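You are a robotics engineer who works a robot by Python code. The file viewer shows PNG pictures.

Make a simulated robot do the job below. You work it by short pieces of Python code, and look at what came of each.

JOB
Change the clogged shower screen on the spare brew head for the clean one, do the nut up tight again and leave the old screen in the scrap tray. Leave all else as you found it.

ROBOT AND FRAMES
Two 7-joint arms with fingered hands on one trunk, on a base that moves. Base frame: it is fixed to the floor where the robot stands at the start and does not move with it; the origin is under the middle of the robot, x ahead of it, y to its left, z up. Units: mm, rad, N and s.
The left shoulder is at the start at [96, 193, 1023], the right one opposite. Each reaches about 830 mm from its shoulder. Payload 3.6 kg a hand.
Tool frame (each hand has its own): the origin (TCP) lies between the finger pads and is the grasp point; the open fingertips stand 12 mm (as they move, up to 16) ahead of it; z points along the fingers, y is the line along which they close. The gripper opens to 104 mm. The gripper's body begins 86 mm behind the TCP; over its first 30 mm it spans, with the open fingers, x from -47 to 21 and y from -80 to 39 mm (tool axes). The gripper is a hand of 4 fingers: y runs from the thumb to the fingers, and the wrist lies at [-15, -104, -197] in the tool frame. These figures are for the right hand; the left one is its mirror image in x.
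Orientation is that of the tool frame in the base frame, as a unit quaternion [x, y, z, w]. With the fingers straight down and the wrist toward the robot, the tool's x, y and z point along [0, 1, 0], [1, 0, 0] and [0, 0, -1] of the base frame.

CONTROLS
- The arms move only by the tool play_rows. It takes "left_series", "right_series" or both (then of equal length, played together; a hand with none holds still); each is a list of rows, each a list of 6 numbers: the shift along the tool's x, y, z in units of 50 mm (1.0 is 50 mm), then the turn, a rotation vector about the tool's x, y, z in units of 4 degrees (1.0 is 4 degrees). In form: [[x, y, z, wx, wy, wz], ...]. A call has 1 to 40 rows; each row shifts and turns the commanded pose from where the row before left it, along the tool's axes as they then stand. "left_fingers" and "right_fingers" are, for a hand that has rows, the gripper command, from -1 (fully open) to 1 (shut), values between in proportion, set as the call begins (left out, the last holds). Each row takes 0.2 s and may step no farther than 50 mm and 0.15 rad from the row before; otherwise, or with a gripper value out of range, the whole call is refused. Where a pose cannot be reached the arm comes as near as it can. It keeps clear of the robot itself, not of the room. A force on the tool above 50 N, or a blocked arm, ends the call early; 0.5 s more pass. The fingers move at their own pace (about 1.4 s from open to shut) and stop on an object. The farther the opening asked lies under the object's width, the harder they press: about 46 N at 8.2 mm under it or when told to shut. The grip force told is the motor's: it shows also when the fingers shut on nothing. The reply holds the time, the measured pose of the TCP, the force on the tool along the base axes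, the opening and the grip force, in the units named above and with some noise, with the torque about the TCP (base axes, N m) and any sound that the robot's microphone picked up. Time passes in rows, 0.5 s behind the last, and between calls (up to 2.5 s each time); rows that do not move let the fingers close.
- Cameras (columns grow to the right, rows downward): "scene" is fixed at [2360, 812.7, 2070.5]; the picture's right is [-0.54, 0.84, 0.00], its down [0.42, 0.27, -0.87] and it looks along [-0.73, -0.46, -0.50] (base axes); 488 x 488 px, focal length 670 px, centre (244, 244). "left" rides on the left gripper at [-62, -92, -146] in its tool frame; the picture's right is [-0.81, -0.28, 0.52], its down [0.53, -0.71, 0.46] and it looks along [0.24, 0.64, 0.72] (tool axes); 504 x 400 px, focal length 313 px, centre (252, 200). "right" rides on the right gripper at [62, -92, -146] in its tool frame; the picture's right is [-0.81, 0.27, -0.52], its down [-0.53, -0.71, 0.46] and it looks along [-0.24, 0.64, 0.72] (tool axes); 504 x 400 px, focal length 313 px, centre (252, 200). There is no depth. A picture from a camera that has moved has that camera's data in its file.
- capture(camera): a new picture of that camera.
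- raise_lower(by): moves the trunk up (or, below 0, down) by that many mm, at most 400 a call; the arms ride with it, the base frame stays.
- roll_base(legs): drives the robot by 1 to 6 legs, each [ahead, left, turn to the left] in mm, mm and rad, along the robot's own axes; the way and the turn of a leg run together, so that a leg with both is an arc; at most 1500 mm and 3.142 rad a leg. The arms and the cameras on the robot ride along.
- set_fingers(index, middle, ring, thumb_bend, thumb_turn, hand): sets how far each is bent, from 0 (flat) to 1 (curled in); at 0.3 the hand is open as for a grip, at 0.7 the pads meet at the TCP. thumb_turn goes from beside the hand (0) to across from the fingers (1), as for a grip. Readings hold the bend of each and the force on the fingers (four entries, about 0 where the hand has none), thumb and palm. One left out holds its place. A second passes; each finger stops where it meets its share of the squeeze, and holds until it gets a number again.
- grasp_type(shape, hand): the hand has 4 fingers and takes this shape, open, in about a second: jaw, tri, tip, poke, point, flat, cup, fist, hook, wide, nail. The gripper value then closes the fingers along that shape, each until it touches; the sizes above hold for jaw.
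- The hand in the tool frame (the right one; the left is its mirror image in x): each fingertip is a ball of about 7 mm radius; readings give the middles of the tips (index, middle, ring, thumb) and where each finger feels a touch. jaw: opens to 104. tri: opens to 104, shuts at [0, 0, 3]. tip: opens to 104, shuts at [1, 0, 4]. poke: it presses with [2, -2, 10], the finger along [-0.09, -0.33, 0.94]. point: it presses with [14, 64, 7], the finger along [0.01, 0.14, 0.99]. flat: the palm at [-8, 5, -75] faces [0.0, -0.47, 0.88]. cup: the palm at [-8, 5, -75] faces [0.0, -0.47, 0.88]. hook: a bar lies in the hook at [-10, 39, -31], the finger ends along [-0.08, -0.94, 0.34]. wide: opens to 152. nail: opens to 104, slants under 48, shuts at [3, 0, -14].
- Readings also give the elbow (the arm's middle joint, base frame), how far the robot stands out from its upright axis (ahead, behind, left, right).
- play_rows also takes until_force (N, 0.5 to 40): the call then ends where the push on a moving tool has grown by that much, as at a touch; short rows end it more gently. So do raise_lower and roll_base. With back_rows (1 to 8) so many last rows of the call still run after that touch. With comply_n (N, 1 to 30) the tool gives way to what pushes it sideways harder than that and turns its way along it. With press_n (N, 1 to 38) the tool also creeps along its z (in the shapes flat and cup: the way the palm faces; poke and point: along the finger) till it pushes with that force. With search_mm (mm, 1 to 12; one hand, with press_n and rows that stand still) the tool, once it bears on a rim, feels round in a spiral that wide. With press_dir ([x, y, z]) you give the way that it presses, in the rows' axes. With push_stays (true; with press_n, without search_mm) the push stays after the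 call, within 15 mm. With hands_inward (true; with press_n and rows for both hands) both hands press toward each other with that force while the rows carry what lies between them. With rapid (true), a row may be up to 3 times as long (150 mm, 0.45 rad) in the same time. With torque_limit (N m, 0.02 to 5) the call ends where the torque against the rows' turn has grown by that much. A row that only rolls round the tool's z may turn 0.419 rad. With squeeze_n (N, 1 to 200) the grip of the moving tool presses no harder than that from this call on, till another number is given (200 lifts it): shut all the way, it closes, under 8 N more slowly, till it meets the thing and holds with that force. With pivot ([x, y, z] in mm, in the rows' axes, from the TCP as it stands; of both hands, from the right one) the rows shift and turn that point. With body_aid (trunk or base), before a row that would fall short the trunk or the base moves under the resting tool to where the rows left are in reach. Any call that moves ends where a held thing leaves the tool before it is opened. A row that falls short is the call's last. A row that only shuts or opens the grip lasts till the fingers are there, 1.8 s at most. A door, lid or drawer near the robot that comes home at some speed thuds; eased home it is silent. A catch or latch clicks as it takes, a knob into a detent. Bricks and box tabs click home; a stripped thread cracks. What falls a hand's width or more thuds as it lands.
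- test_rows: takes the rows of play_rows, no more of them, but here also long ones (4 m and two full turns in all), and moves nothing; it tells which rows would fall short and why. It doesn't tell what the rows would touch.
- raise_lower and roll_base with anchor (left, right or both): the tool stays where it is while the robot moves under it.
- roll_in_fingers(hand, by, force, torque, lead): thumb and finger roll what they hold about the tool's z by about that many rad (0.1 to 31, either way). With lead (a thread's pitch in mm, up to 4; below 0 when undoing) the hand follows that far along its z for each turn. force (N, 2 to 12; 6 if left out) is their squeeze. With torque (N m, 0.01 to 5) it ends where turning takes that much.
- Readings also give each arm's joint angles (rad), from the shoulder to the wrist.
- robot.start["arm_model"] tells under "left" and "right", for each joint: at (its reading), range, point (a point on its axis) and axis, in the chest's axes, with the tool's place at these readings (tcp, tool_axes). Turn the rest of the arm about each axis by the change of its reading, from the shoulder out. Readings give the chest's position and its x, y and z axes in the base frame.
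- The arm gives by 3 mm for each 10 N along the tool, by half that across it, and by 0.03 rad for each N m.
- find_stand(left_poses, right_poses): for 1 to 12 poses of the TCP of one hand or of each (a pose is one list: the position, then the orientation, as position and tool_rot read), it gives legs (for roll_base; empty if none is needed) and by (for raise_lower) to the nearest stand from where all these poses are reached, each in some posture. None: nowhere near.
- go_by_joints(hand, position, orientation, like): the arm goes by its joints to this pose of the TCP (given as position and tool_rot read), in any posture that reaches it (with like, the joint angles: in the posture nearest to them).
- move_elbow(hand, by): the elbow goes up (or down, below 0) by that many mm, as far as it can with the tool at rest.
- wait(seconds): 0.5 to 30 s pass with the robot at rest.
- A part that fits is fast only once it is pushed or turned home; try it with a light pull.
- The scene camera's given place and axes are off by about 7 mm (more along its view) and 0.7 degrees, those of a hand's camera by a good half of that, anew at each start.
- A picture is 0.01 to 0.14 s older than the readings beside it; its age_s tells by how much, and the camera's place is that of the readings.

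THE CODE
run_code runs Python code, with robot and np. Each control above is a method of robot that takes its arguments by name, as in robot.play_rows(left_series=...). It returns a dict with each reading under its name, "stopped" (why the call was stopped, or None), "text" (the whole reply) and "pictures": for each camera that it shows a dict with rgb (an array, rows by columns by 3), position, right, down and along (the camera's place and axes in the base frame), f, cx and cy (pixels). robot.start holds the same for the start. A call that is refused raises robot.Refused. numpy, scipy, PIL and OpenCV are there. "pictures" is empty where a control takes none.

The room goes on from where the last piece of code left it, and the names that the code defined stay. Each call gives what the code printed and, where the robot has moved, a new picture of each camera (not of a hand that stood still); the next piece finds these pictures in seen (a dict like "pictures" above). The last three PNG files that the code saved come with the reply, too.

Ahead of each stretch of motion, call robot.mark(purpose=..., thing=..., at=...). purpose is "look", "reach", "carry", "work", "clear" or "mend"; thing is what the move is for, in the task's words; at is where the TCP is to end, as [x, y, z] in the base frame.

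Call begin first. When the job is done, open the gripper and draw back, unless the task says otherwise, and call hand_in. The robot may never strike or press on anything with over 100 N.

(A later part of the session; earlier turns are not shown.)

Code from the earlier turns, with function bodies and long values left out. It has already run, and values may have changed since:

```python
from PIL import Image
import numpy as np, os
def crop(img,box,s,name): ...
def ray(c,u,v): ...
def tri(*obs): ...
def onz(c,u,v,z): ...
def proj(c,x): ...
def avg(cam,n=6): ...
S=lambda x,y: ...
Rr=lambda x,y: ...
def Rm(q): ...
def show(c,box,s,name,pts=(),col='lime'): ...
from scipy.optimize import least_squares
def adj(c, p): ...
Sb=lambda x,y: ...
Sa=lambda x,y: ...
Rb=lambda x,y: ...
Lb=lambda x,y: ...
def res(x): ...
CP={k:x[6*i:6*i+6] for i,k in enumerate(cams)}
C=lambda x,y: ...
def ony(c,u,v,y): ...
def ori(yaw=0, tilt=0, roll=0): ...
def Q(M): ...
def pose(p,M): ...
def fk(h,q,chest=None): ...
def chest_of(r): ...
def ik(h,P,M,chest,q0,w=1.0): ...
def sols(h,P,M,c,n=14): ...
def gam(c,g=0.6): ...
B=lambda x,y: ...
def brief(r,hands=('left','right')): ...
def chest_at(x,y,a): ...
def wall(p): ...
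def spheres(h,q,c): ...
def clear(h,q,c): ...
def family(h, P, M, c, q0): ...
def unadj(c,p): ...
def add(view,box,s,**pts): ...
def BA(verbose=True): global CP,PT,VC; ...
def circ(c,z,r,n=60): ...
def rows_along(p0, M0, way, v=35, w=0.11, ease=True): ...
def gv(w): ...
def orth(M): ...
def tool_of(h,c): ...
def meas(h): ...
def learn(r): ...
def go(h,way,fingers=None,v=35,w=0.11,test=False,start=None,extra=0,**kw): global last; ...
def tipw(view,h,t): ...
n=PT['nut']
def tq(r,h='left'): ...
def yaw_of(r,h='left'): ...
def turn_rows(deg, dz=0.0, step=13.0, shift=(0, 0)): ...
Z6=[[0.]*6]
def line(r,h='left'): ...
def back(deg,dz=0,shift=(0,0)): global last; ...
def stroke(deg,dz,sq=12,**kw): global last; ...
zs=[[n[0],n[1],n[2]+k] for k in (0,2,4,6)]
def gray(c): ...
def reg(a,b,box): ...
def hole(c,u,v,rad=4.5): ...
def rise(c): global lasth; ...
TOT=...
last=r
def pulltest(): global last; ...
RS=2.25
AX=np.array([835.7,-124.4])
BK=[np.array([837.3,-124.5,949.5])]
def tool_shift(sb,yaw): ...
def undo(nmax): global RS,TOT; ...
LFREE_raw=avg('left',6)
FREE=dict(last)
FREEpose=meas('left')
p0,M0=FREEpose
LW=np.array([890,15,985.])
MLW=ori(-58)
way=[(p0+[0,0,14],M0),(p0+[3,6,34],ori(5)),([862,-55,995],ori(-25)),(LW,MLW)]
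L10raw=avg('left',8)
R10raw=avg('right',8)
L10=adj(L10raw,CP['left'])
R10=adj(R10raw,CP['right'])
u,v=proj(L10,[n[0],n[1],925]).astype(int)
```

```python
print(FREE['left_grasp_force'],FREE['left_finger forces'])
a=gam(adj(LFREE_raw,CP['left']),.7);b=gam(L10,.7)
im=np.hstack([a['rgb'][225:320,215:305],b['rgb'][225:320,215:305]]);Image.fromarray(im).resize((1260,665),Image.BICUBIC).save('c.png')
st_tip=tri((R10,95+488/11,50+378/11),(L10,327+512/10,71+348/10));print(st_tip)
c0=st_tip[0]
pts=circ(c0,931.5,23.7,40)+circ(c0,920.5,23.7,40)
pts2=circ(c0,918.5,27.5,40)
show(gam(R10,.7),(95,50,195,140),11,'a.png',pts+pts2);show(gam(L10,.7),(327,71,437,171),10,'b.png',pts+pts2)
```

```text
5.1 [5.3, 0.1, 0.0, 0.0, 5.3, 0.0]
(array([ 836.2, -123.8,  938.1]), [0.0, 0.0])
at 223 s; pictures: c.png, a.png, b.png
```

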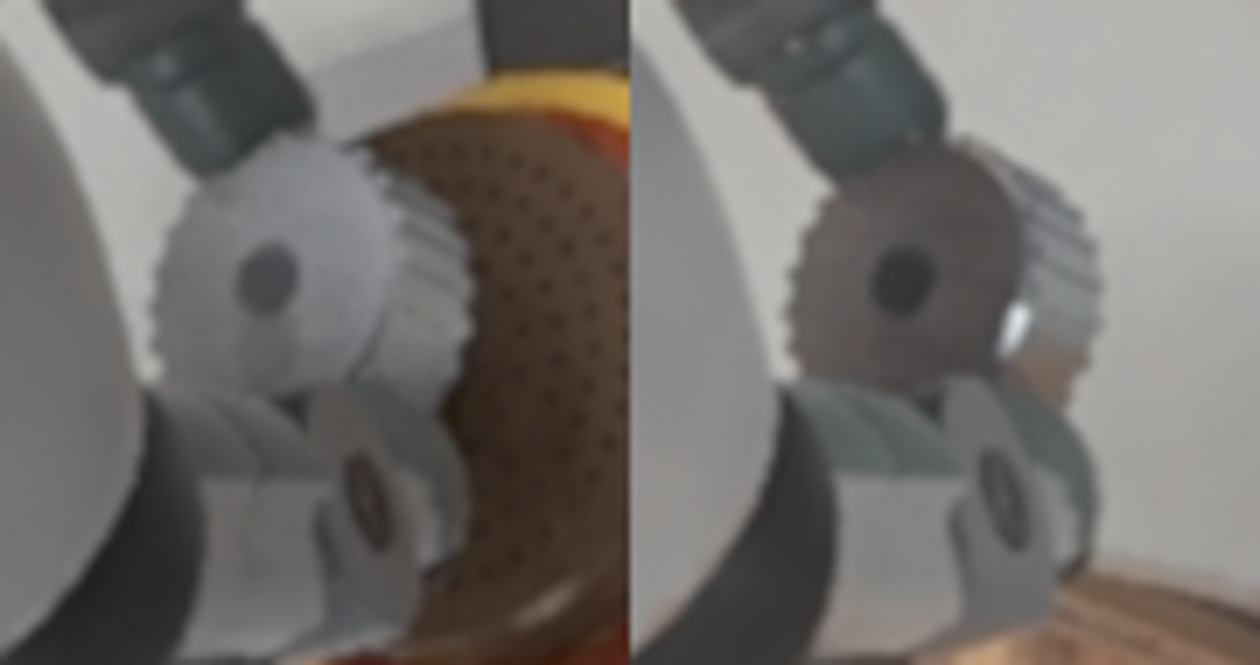

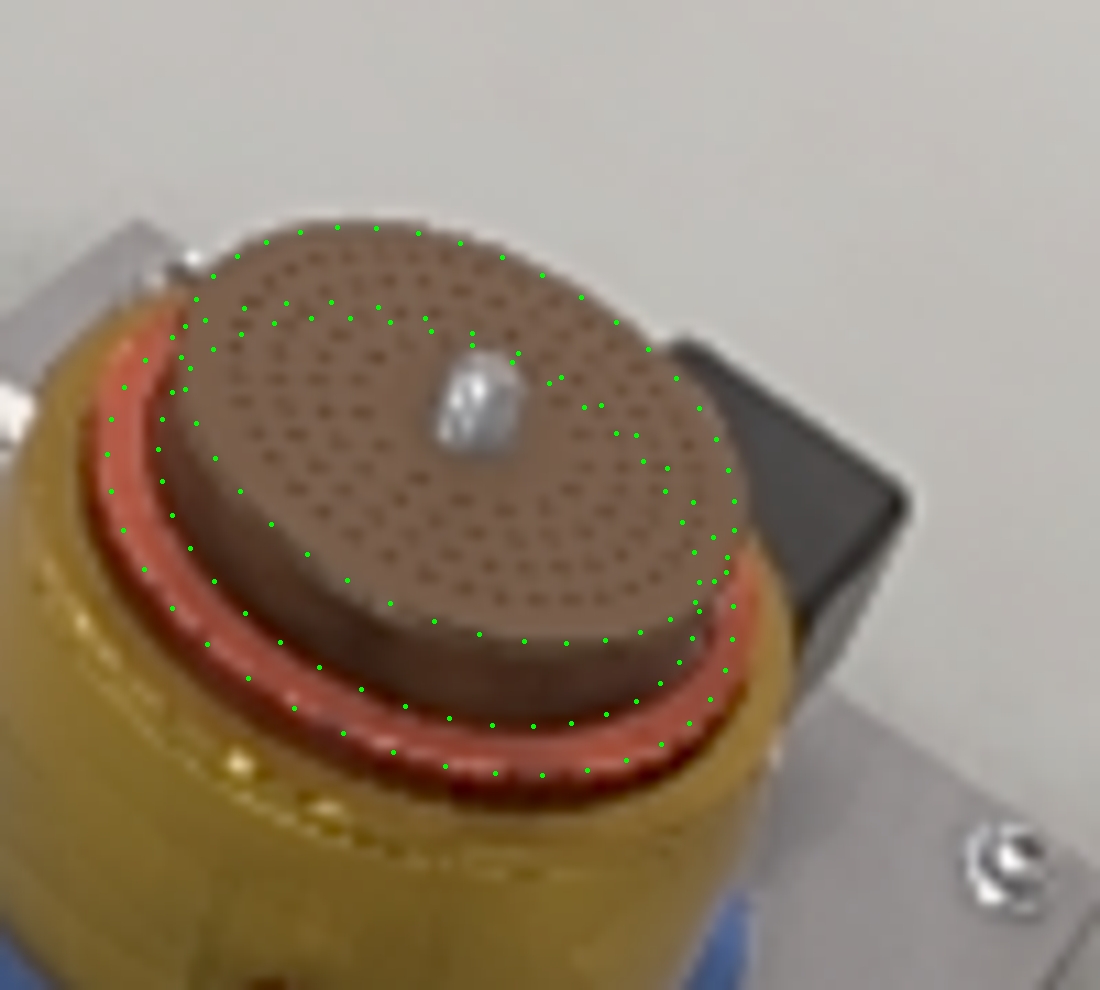

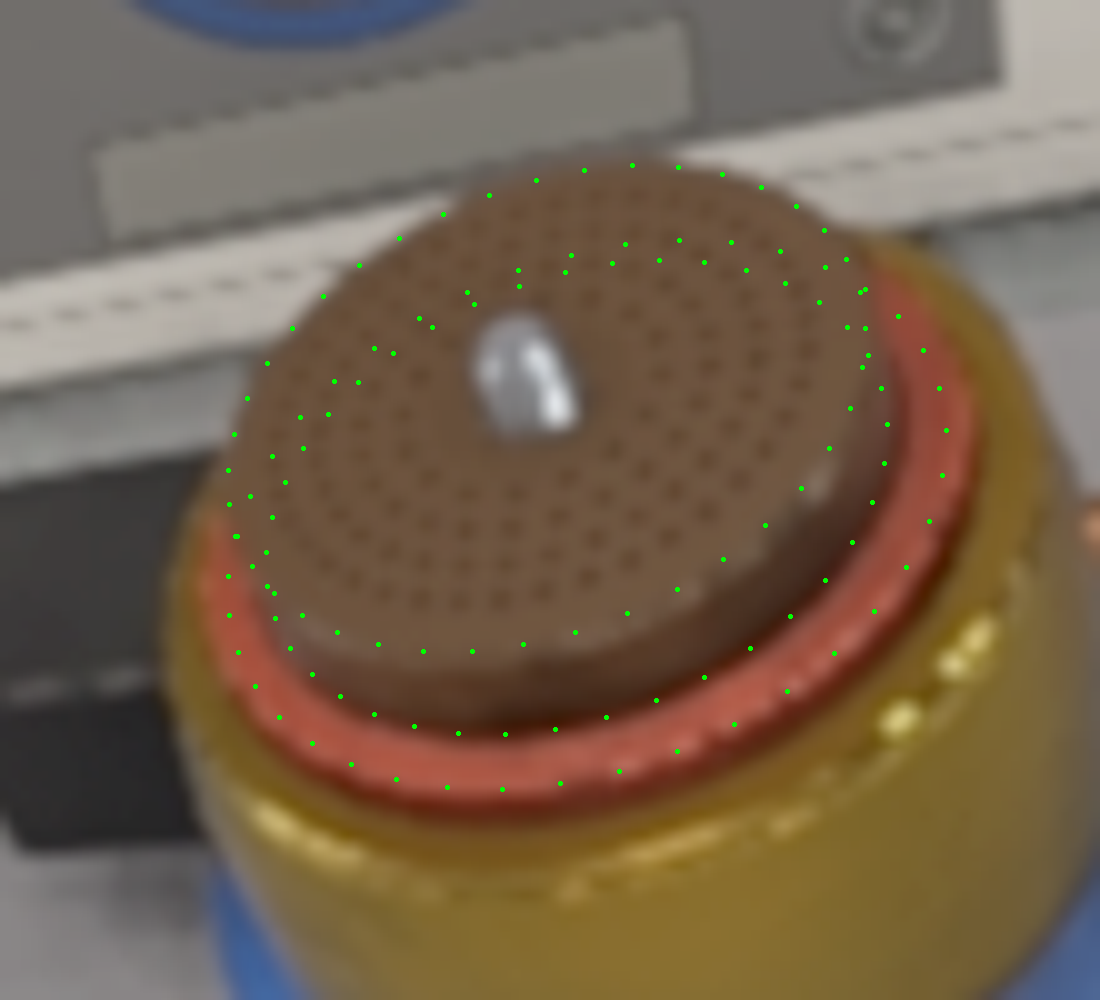

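```python
HEAD=np.array([836.0,-124.0]);MRo=ori(-5)
way=[([770,-170,1005],MRo),([828,-129,980],MRo),([HEAD[0],HEAD[1],958],MRo)]
print(go('right',way,test=True))
robot.mark(purpose='reach',thing='clogged shower screen',at=[836.,-124.,930.])
r=robot.grasp_type(shape='tri',hand='right');brief(r,('right',))
go('right',way,fingers=gv(66),v=28)
L11raw=avg('left',6);R11raw=avg('right',6);L11=adj(L11raw,CP['left']);R11=adj(R11raw,CP['right'])
p,M=meas('right');print(p,M[:,2])
tp=[p+M@np.array(t) for t in last['right_fingertips']]
show(gam(R11,.7),(170,170,350,350),6,'a.png',tp+circ(HEAD,931.5,24,30)+[[*HEAD,938]])
show(gam(L11,.7),(290,10,470,170),6,'b.png',tp+circ(HEAD,931.5,24,30)+[[*HEAD,938]])
```

```text
every row is in reach
right fingertips at the last pose, as now bent (base frame): [[894.0, -123.0, 954.0], [893.0, -140.0, 953.0], [892.0, -157.0, 957.0], [776.0, -119.0, 955.0]]
stopped: None clock 223.7
right pos [670.8, -244.6, 1015.1] yaw -4.9 z [ 0.     0.006 -1.   ] F [1.0, 0.7, 0.1] T [-0.03, 0.04, -0.03] w 102.1 g 0.1
   q [1.068, 1.169, -0.565, 2.274, 0.915, -1.463, 0.871] elbow [360.0, -435.5, 1128.7] ff [0.0, 0.0, 0.0, 0.1, 0.1, 0.0] tips [[9.2, 57.5, 3.1], [-9.2, 58.8, 3.9], [-25.0, -7.3, -50.0], [-0.5, -59.3, 1.8]]
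base [235.9, 46.7, -0.078] out [711.0, 260.0, 336.0, 550.0] chest [272.7, 44.2, 1230.5] [0.9176, -0.0699, -0.3913] [-452.0, 84.0]
stops so far : 1
stopped: None clock 226.4
right pos [835.5, -124.0, 957.1] yaw -4.9 z [-0.003  0.003 -1.   ] F [0.4, -1.0, 0.2] T [0.01, -0.01, -0.02] w 65.7 g 0.0
   q [1.36, 0.506, -0.88, 1.604, 0.565, -1.442, 0.777] elbow [507.4, -298.6, 1076.3] ff [0.1, 0.1, 0.0, 0.0, 0.1, 0.0] tips [[9.2, 40.0, 3.3], [-8.6, 39.7, 3.6], [-25.0, -7.1, -54.2], [-0.3, -41.5, 2.9]]
base [236.0, 46.7, -0.078] out [711.0, 260.0, 335.0, 403.0] chest [272.3, 44.4, 1231.1] [0.9185, -0.07, -0.3891] [-452.0, 84.0]
right joints allow a turn about the tool's z of : [1.745, -1.745]
stops so far : 1
[ 835.4405505  -125.4066075   958.24263754] [-0.00160381  0.00145193 -0.99999766]
at 226 s; pictures: scene, right, a.png, b.png
```

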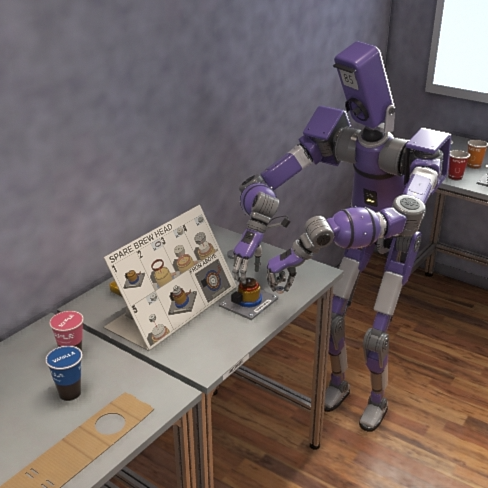

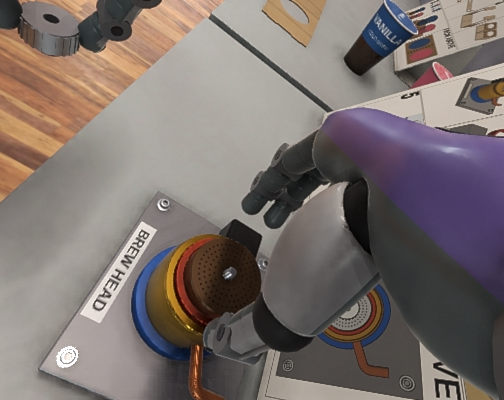

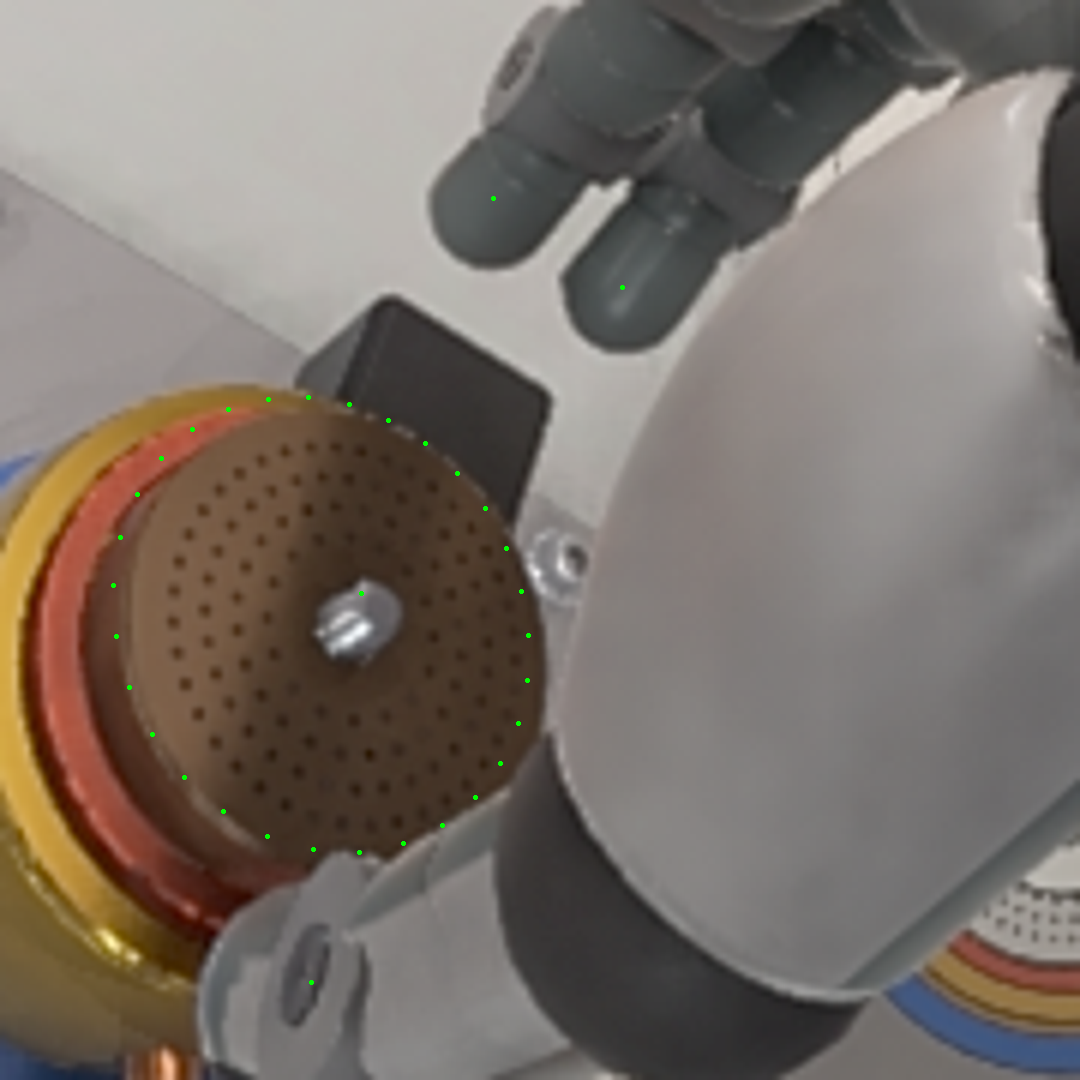

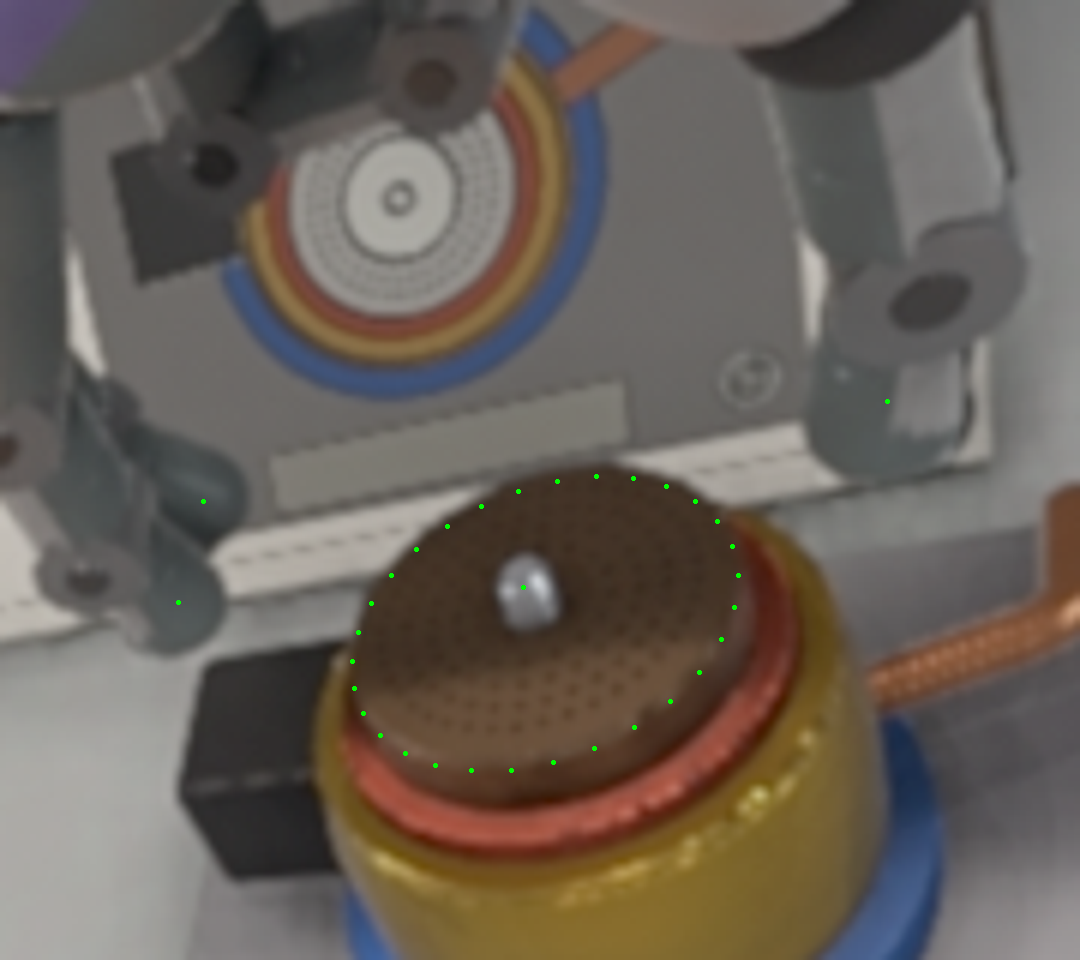

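```python
Rp=lambda x,y:(R11,170+x/6,170+y/6);Lp=lambda x,y:(L11,290+x/6,10+y/6)
sd=tri(Rp(373,609),Lp(523,577));ti=tri(Rp(490,208),Lp(172,602));tm=tri(Rp(624,292),Lp(198,495));print(sd,ti,tm,np.round(tp,1))
p0,M0=meas('right')
tool_seen=(ti[0]+tm[0])/2-M0@np.mean(last['right_fingertips'][:2],0);print(tool_seen,p0)
show(gam(R11,.7),(0,0,150,80),7,'c.png')
```

```text
(array([ 835.9, -126.3,  937.2]), [0.5, 0.5]) (array([ 876.9, -120.7,  953.4]), [0.8, 0.8]) (array([ 874.6, -138.1,  954.6]), [0.7, 0.7]) [[ 876.1 -119.6  954.9]
 [ 874.3 -137.3  954.6]
 [ 826.3 -149.8 1012.4]
 [ 794.1 -122.2  955.4]]
[ 836.02359815 -126.32585507  957.51818546] [ 835.4405505  -125.4066075   958.24263754]
at 226 s; pictures: c.png
```

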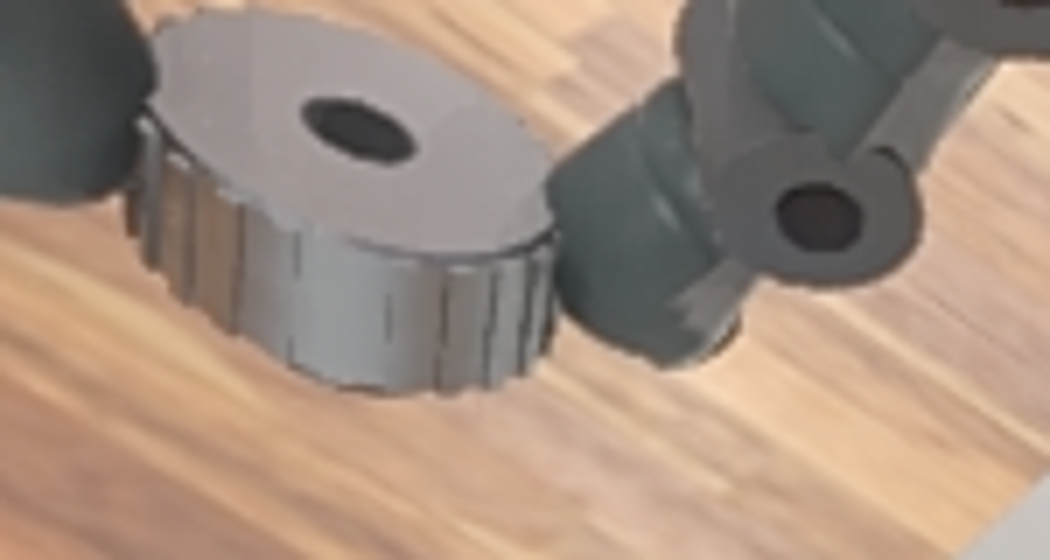

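```python
go('right',[(p0+[-0.1,0,-27.3],M0)],fingers=gv(60),v=9,start=(p0,M0),until_force=3)
if not last['stopped']:
    r=robot.play_rows(right_series=Z6*4,right_fingers=1,squeeze_n=10);line(r,'right');brief(r,('right',));last=r
L12raw=avg('left',6);R12raw=avg('right',6);L12=adj(L12raw,CP['left']);R12=adj(R12raw,CP['right']);GRIP_OLD=meas('right');print(GRIP_OLD)
show(gam(R12,.7),(170,170,350,350),6,'a.png');show(gam(L12,.7),(310,40,460,170),7,'b.png')
```

```text
stopped: None clock 227.9
right pos [836.4, -124.4, 930.5] yaw -4.9 z [-0.003  0.003 -1.   ] F [1.1, 0.0, 0.3] T [0.0, -0.01, 0.0] w 59.5 g 0.1
   q [1.314, 0.503, -0.892, 1.574, 0.531, -1.382, 0.78] elbow [501.1, -296.7, 1066.2] ff [0.0, 0.0, 0.1, 0.0, 0.0, 0.0] tips [[9.4, 37.6, 3.9], [-9.0, 36.5, 4.4], [-25.0, -7.1, -54.2], [0.3, -37.8, 3.7]]
base [235.9, 46.7, -0.078] out [711.0, 260.0, 335.0, 401.0] chest [272.3, 44.4, 1231.1] [0.9185, -0.07, -0.3891] [-452.0, 84.0]
right joints allow a turn about the tool's z of : [1.745, -1.745]
stops so far : 1
229.8 yaw -4.9 pos [836.2, -124.0, 930.5] Fm [0.22, -0.1, 0.75] F [0.2, -0.1, 1.8] T [-0.05, 0.02, 0.02] w 41.9 touch [[7.9, 22.5, 5.0], [-7.6, 24.7, 8.0], None, [-0.3, -25.1, 2.9]] None {}
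stopped: None clock 229.8
right pos [836.2, -124.0, 930.5] yaw -4.9 z [ 0.     0.006 -1.   ] F [0.2, -0.1, 1.8] T [-0.05, 0.02, 0.02] w 41.9 g 10.4
   q [1.314, 0.503, -0.892, 1.576, 0.531, -1.382, 0.78] elbow [501.1, -296.7, 1066.2] ff [4.9, 5.4, 0.0, 0.0, 10.0, 0.1] tips [[9.2, 26.8, 2.9], [-9.1, 28.7, 3.7], [-24.4, -7.3, -61.5], [-0.6, -29.9, 3.4]]
base [235.9, 46.7, -0.078] out [711.0, 260.0, 335.0, 401.0] chest [272.2, 44.5, 1231.1] [0.9186, -0.07, -0.389] [-452.0, 84.0]
right joints allow a turn about the tool's z of : [1.745, -1.745]
stops so far : 1
(array([ 837.06936338, -124.94638243,  931.13053327]), array([[ 0.08465567,  0.99640833,  0.00196489],
       [ 0.99640834, -0.08465922,  0.00179801],
       [ 0.0019579 ,  0.00180562, -0.99999645]]))
at 230 s; pictures: scene, right, a.png, b.png
```

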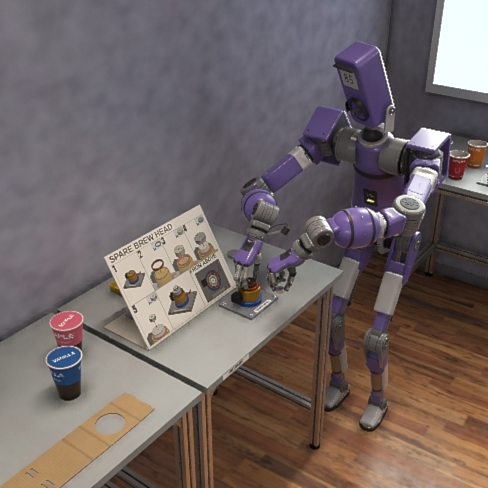

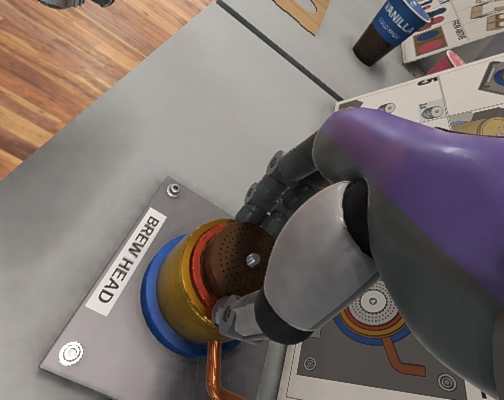

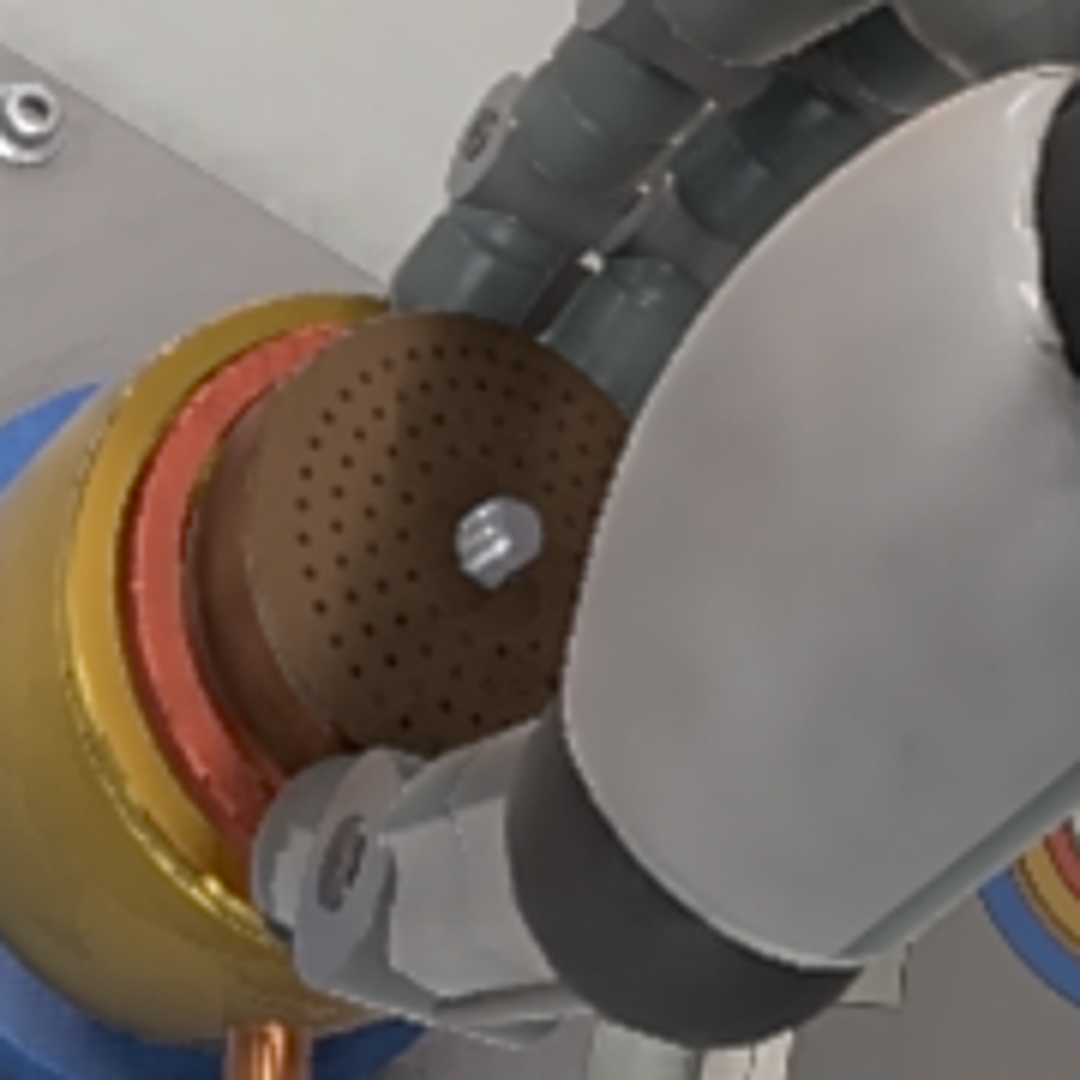

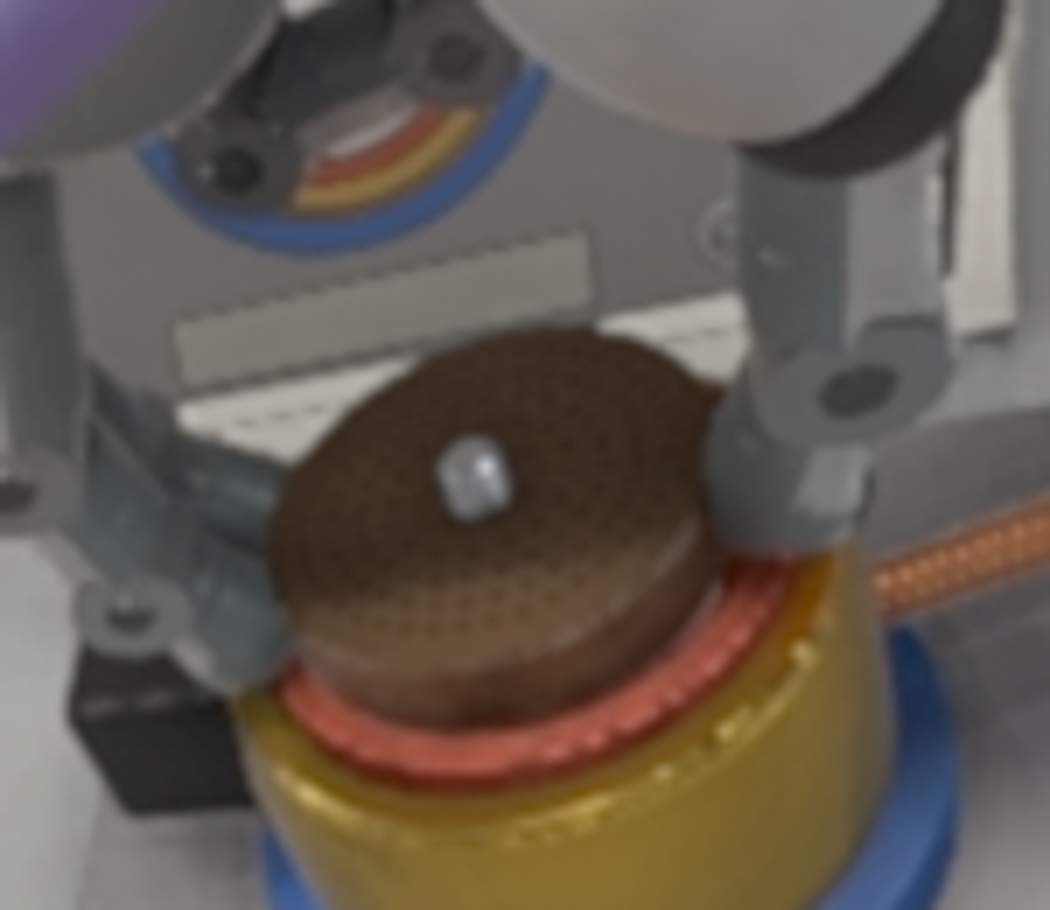

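```python
p0,M0=GRIP_OLD
robot.mark(purpose='carry',thing='clogged shower screen',at=[930.,-497.,866.])
go('right',[(p0+[0,0,30],M0)],v=4,start=(p0,M0),until_force=6,extra=2);line(last,'right')
L13raw=avg('left',6);R13raw=avg('right',6);L13=adj(L13raw,CP['left']);R13=adj(R13raw,CP['right'])
show(gam(R13,.7),(150,170,330,350),6,'a.png');show(gam(L13,.7),(310,30,460,170),7,'b.png')
```

```text
stopped: None clock 232.4
right pos [835.4, -123.9, 960.2] yaw -4.9 z [ 0.     0.006 -1.   ] F [0.6, -0.3, 0.4] T [0.02, 0.01, -0.05] w 41.2 g 10.3
   q [1.356, 0.504, -0.867, 1.609, 0.562, -1.452, 0.771] elbow [509.6, -298.5, 1073.9] ff [4.6, 5.3, 0.0, 0.0, 9.7, 0.0] tips [[9.2, 26.8, 2.9], [-9.1, 28.7, 3.7], [-24.5, -5.3, -64.4], [-0.2, -29.6, 2.2]]
base [235.9, 46.7, -0.078] out [711.0, 260.0, 335.0, 402.0] chest [272.3, 44.4, 1231.1] [0.9185, -0.07, -0.3892] [-452.0, 84.0]
right joints allow a turn about the tool's z of : [1.745, -1.745]
stops so far : 1
232.4 yaw -4.9 pos [835.4, -123.9, 960.2] Fm [-0.51, 0.5, -0.26] F [0.6, -0.3, 0.4] T [0.02, 0.01, -0.05] w 41.2 touch [[8.0, 23.1, 4.0], [-7.3, 24.9, 7.9], None, [-1.2, -24.3, 3.0]] None {}
at 232 s; pictures: scene, right, a.png, b.png
```

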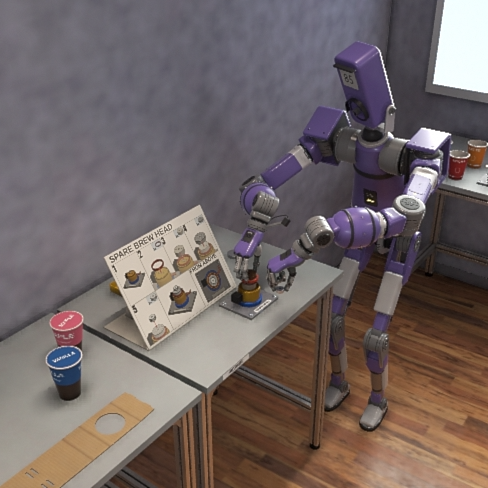

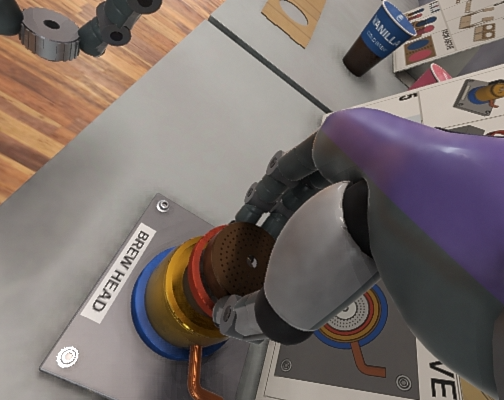

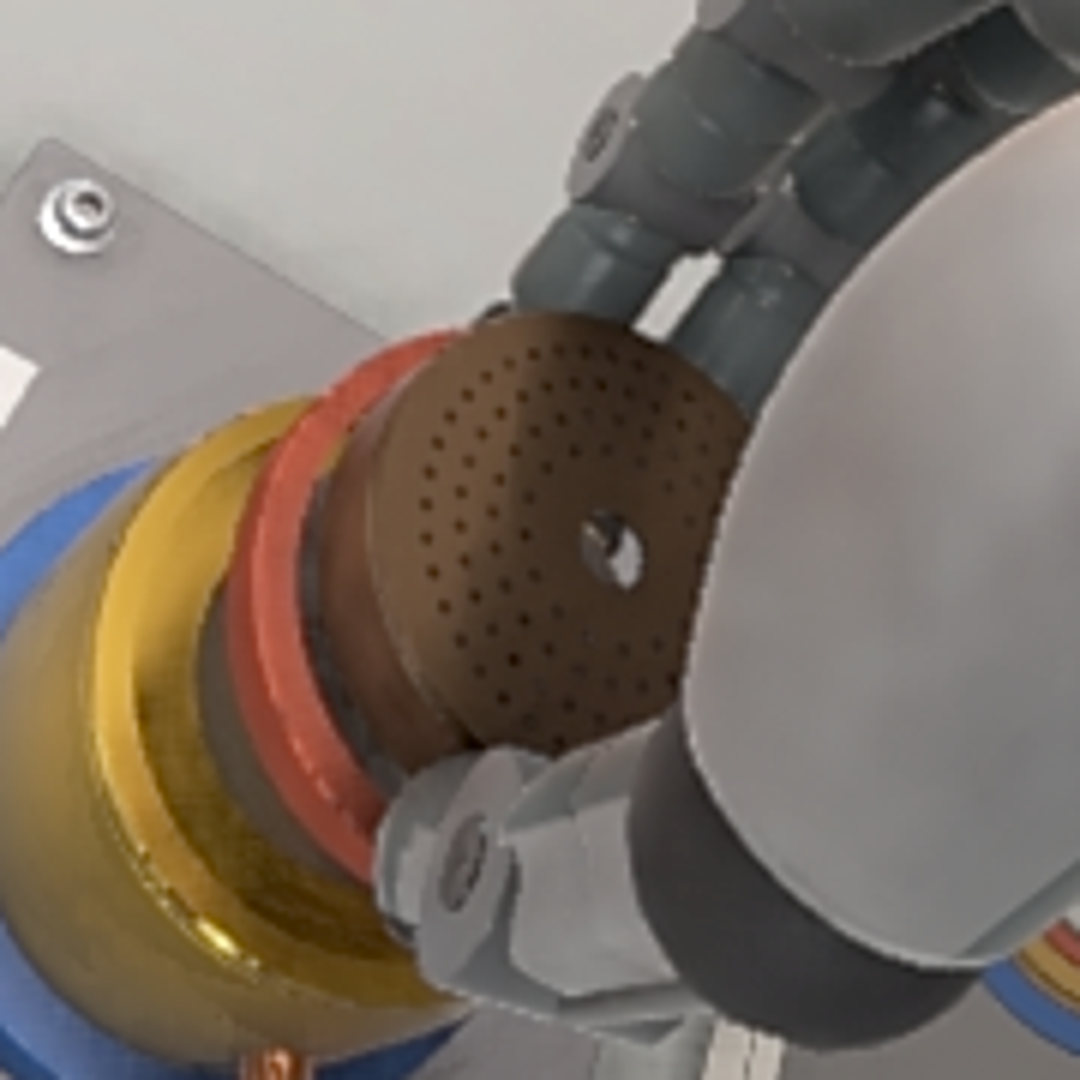

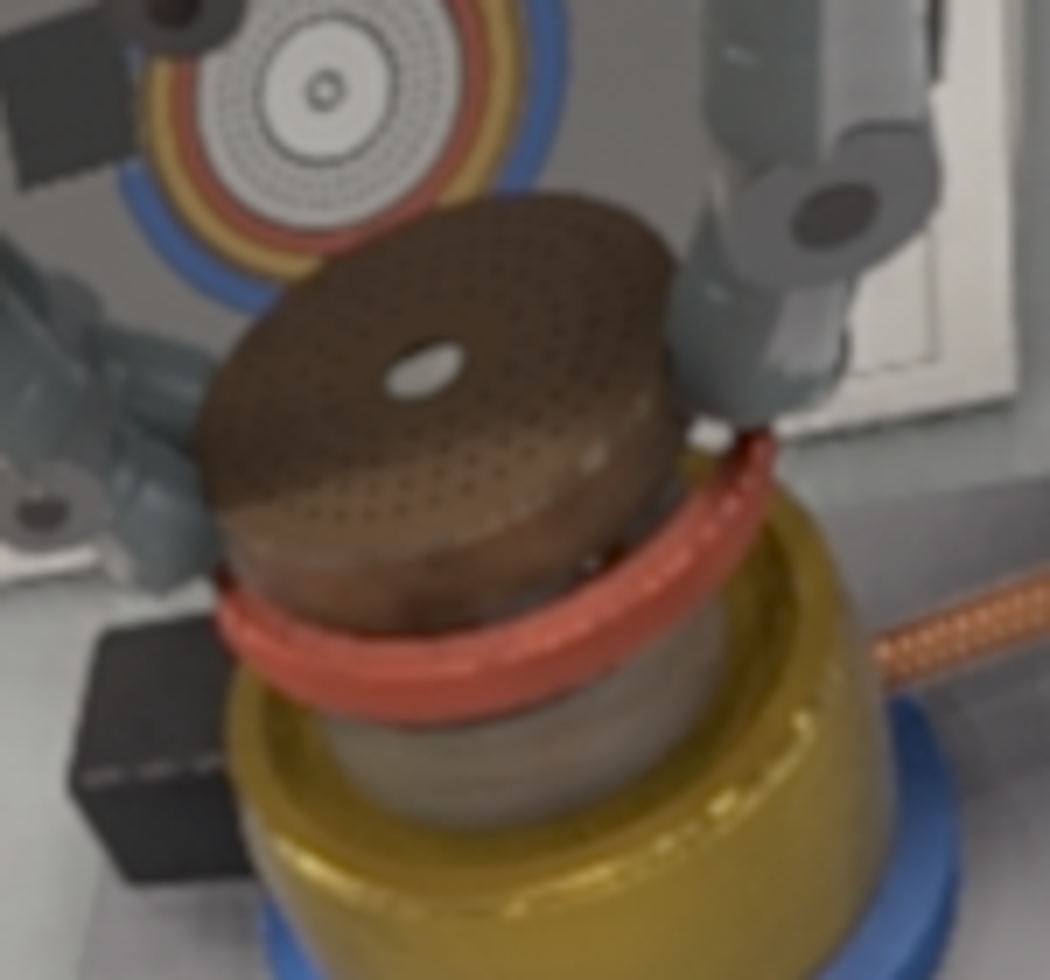

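```python
def circ3(c,nv,r,n=48,h=0):
    nv=np.array(nv,float);nv/=np.linalg.norm(nv);a=np.cross([0,1,0],nv);a/=np.linalg.norm(a);b=np.cross(nv,a)
    return np.array([np.array(c)+nv*h+r*(np.cos(t)*a+np.sin(t)*b) for t in np.linspace(0,2*np.pi,n,endpoint=False)])
def cdist(cam,C3,uv):
    d=C3-cam['position'];z=d@cam['along'];P=np.stack([cam['cx']+cam['f']*(d@cam['right'])/z,cam['cy']+cam['f']*(d@cam['down'])/z],1)
    A=P;B=np.roll(P,-1,0);t=np.clip(((uv-A)*(B-A)).sum(1)/((B-A)**2).sum(1),0,1);D=np.linalg.norm(A+t[:,None]*(B-A)-uv,axis=1);i=D.argmin()
    e=B[i]-A[i];w=uv-A[i];return D[i]*np.sign(e[0]*w[1]-e[1]*w[0])
Rq=lambda *P:[(R13,np.array([150+x/6,170+y/6])) for x,y in P];Lq=lambda *P:[(L13,np.array([310+x/7,30+y/7])) for x,y in P]
g_in=Rq((440,350),(370,410),(320,480),(300,580),(312,680),(345,760),(385,805))+Lq((240,590),(290,625),(380,642),(480,632),(560,595),(640,545),(700,490))
g_out=Rq((400,343),(320,400),(265,470),(230,570),(232,680),(270,780),(330,850))+Lq((225,635),(290,695),(400,725),(500,712),(600,675),(700,605),(760,520))
s_top=Rq((470,330),(410,390),(372,470),(368,560),(400,660),(450,735),(560,312),(640,330),(720,385))+Lq((200,430),(240,350),(330,270),(430,215),(540,192),(630,210),(675,260),(250,545),(350,570),(480,545),(590,470))
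def fit(obs,x0):
    def f(x): return [cdist(c,circ3(x[:3],[x[3],x[4],1],x[5],90),uv) for c,uv in obs]
    s=least_squares(f,x0,x_scale=[1,1,1,.03,.03,1]);return s.x.round(3),np.abs(s.fun).mean().round(2)
print('gasket inner top',fit(g_in,[836,-126,945,0,.15,25]));print('gasket outer bottom',fit(g_out,[836,-126,940,0,.15,30]));print('screen top',fit(s_top,[836,-126,962,0,0,24]))
blk=Rq((205,640),(205,740),(250,820),(320,890))+Lq((335,770),(400,820),(480,830),(580,808),(680,740),(720,670))
rec=Rq((260,450),(190,510),(145,590),(132,680),(160,790),(240,900),(330,955))+Lq((265,700),(275,780),(350,850),(470,872),(600,845),(720,770),(790,670),(795,580))
def fit0(obs,x0):
    def f(x): return [cdist(c,circ3(x[:3],[0,0,1],x[3],90),uv) for c,uv in obs]
    s=least_squares(f,x0);return s.x.round(2),np.abs(s.fun).mean().round(2)
print('block foot',fit0(blk,[836,-126,912,22]),'recess top',fit0(rec,[836,-126,916,30]))
S13=adj(avg('scene',8),CP['scene']);show(gam(S13,.8),(225,255,275,315),16,'a.png')
```

```text
gasket inner top (array([ 8.32046e+02, -1.33735e+02,  9.65587e+02,  2.08000e-01,
        4.68000e-01,  3.61680e+01]), np.float64(0.36))
gasket outer bottom (array([ 8.32463e+02, -1.28926e+02,  9.55926e+02,  1.12000e-01,
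        4.78000e-01,  3.49390e+01]), np.float64(0.46))
screen top (array([ 8.34788e+02, -1.27222e+02,  9.59610e+02, -7.00000e-03,
        6.00000e-03,  2.46030e+01]), np.float64(0.5))
block foot (array([ 836.26, -129.14,  912.14,   24.87]), np.float64(0.74)) recess top (array([ 836.01, -127.48,  912.89,   30.42]), np.float64(0.78))
at 232 s; pictures: a.png
```

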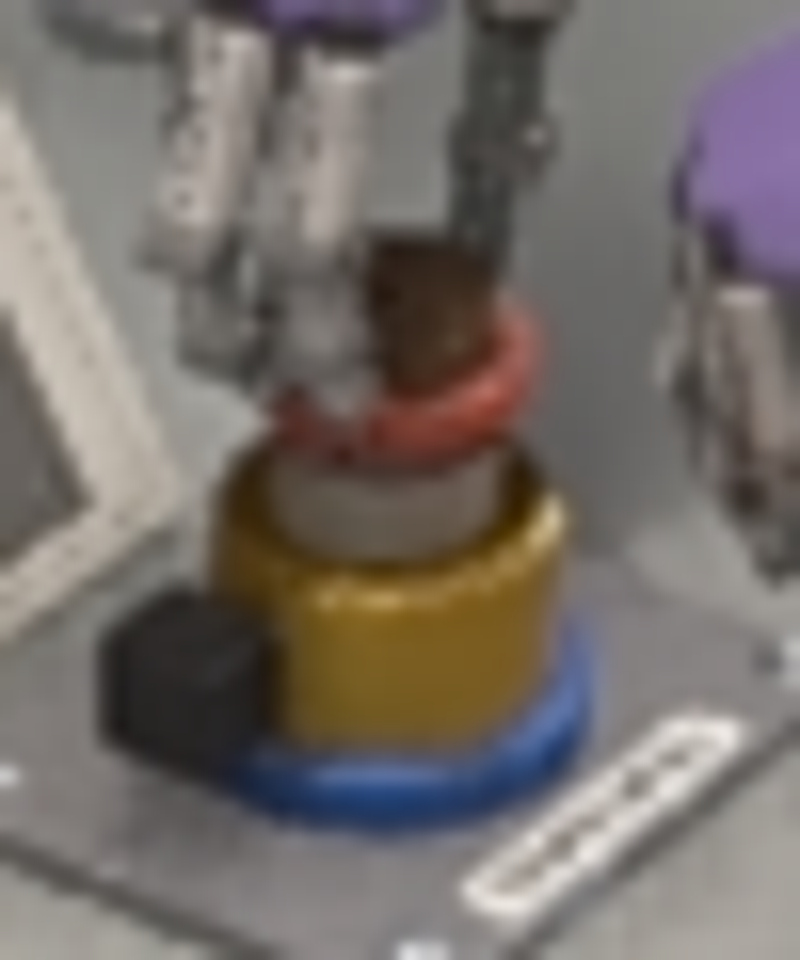

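```python
def fitr(obs,x0,r):
    def f(x): return [cdist(c,circ3(x[:3],[x[3],x[4],1],r,90),uv) for c,uv in obs]
    s=least_squares(f,x0,x_scale=[1,1,1,.03,.03]);return s.x.round(3),np.abs(s.fun).mean().round(2)
for r_ in (25,26):print('in',r_,fitr(g_in,[836,-126,945,0,.1],r_))
for r_ in (29.5,30.5):print('out',r_,fitr(g_out,[836,-126,940,0,.1],r_))
x,_=fitr(g_in,[836,-126,945,0,.1],25.5);pts=list(circ3(x[:3],[x[3],x[4],1],25.5))+list(circ3(x[:3],[x[3],x[4],1],30,h=-5))
show(gam(L13,.7),(310,30,460,170),7,'b.png',pts)
dS=proj(S13,[836,-126,915])
show(gam(S13,.8),(225,255,275,315),16,'a.png',pts+circ([836,-126],914,35,30))
```

```text
in 25 (array([ 8.34053e+02, -1.24597e+02,  9.43750e+02, -2.60000e-02,
       -3.03000e-01]), np.float64(1.02))
in 26 (array([ 8.33555e+02, -1.25965e+02,  9.44866e+02, -1.00000e-03,
       -2.38000e-01]), np.float64(0.91))
out 29.5 (array([ 8.34251e+02, -1.26796e+02,  9.40257e+02, -6.70000e-02,
       -2.30000e-02]), np.float64(0.85))
out 30.5 (array([ 8.33631e+02, -1.27709e+02,  9.43076e+02, -3.30000e-02,
        7.40000e-02]), np.float64(0.77))
at 232 s; pictures: b.png, a.png
```

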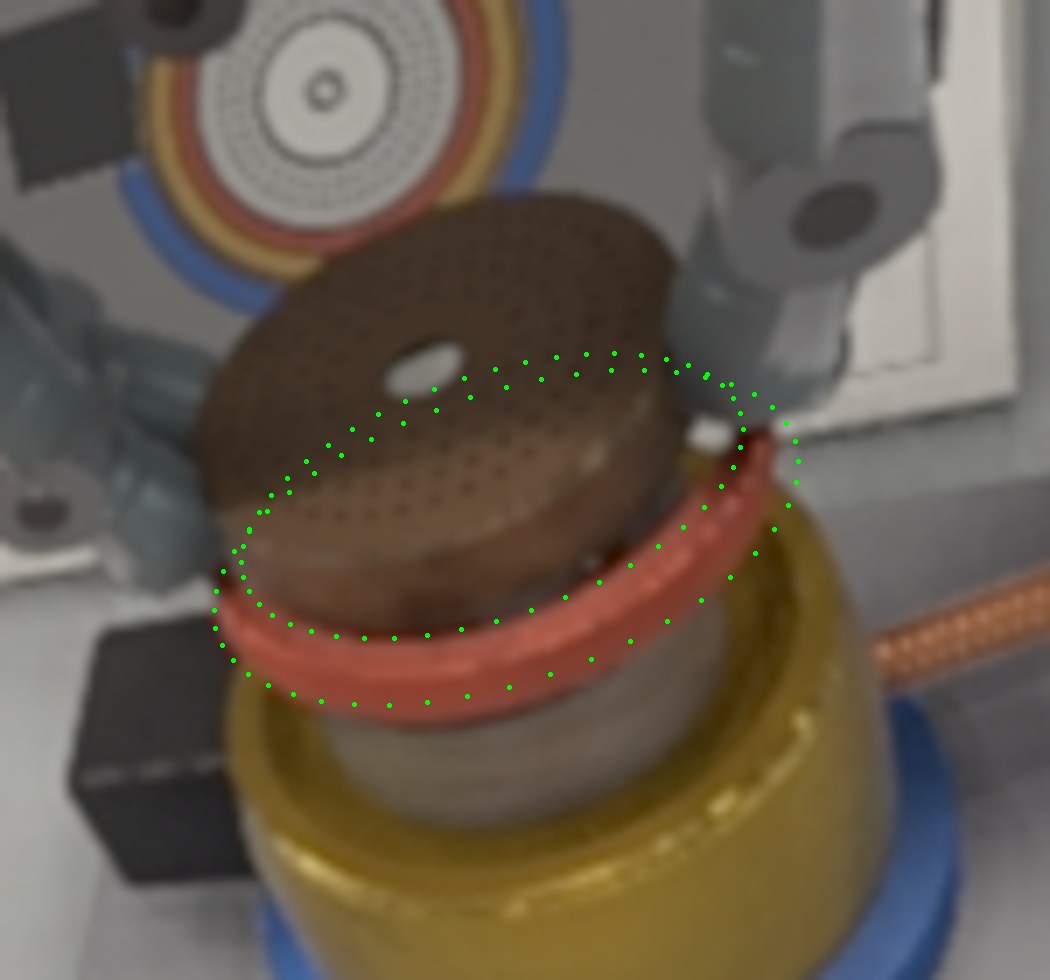

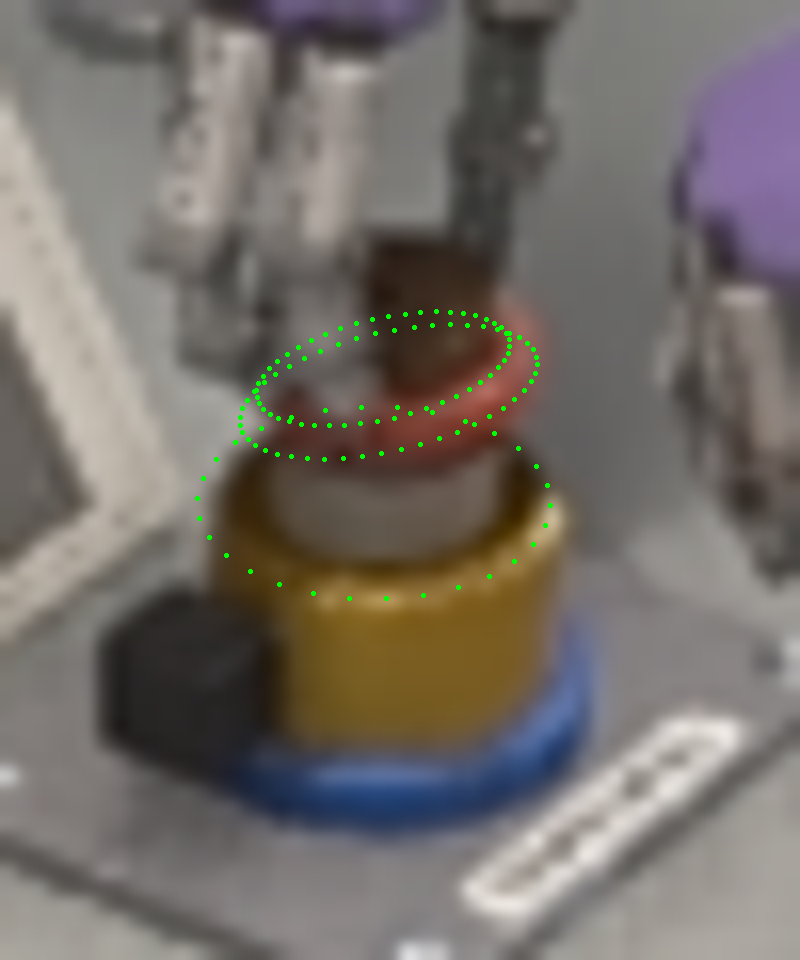

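```python
p1,M1=meas('right');print(p1,GRIP_OLD[0])
robot.mark(purpose='mend',thing='gasket',at=[836.3,-124.2,931.])
go('right',[(p1+[1.2,0,-8],M1),(p1+[1.2,0,-29],M1)],v=3,start=(p1,M1),until_force=3,extra=2);line(last,'right')
L14raw=avg('left',6);R14raw=avg('right',6);L14=adj(L14raw,CP['left']);R14=adj(R14raw,CP['right']);print(meas('right')[0])
show(gam(R14,.7),(150,170,330,350),6,'a.png');show(gam(L14,.7),(310,30,460,170),7,'b.png')
```

```text
[ 834.539204   -125.08814033  960.24519885] [ 837.06936338 -124.94638243  931.13053327]
stopped: None clock 235.7
right pos [836.4, -124.2, 930.6] yaw -4.9 z [-0.003  0.006 -1.   ] F [0.0, 0.2, 0.0] T [-0.03, 0.0, -0.01] w 41.5 g 10.7
   q [1.311, 0.497, -0.881, 1.574, 0.527, -1.388, 0.771] elbow [503.1, -296.2, 1065.0] ff [4.1, 5.2, 0.1, 0.0, 9.2, 0.0] tips [[9.2, 26.8, 2.9], [-9.3, 27.8, 3.5], [-25.6, -3.0, -65.3], [0.9, -29.8, 3.2]]
base [235.9, 46.7, -0.078] out [711.0, 260.0, 335.0, 400.0] chest [272.3, 44.4, 1231.1] [0.9185, -0.07, -0.3891] [-452.0, 84.0]
right joints allow a turn about the tool's z of : [1.745, -1.745]
stops so far : 1
235.7 yaw -4.9 pos [836.4, -124.2, 930.6] Fm [-0.01, 0.08, -0.09] F [0.0, 0.2, 0.0] T [-0.03, 0.0, -0.01] w 41.5 touch [[7.5, 21.2, 3.4], [-6.6, 25.4, 8.5], None, [0.6, -24.8, 2.8]] None {}
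[ 836.1308224  -125.83081697  931.06046425]
at 236 s; pictures: scene, right, a.png, b.png
```

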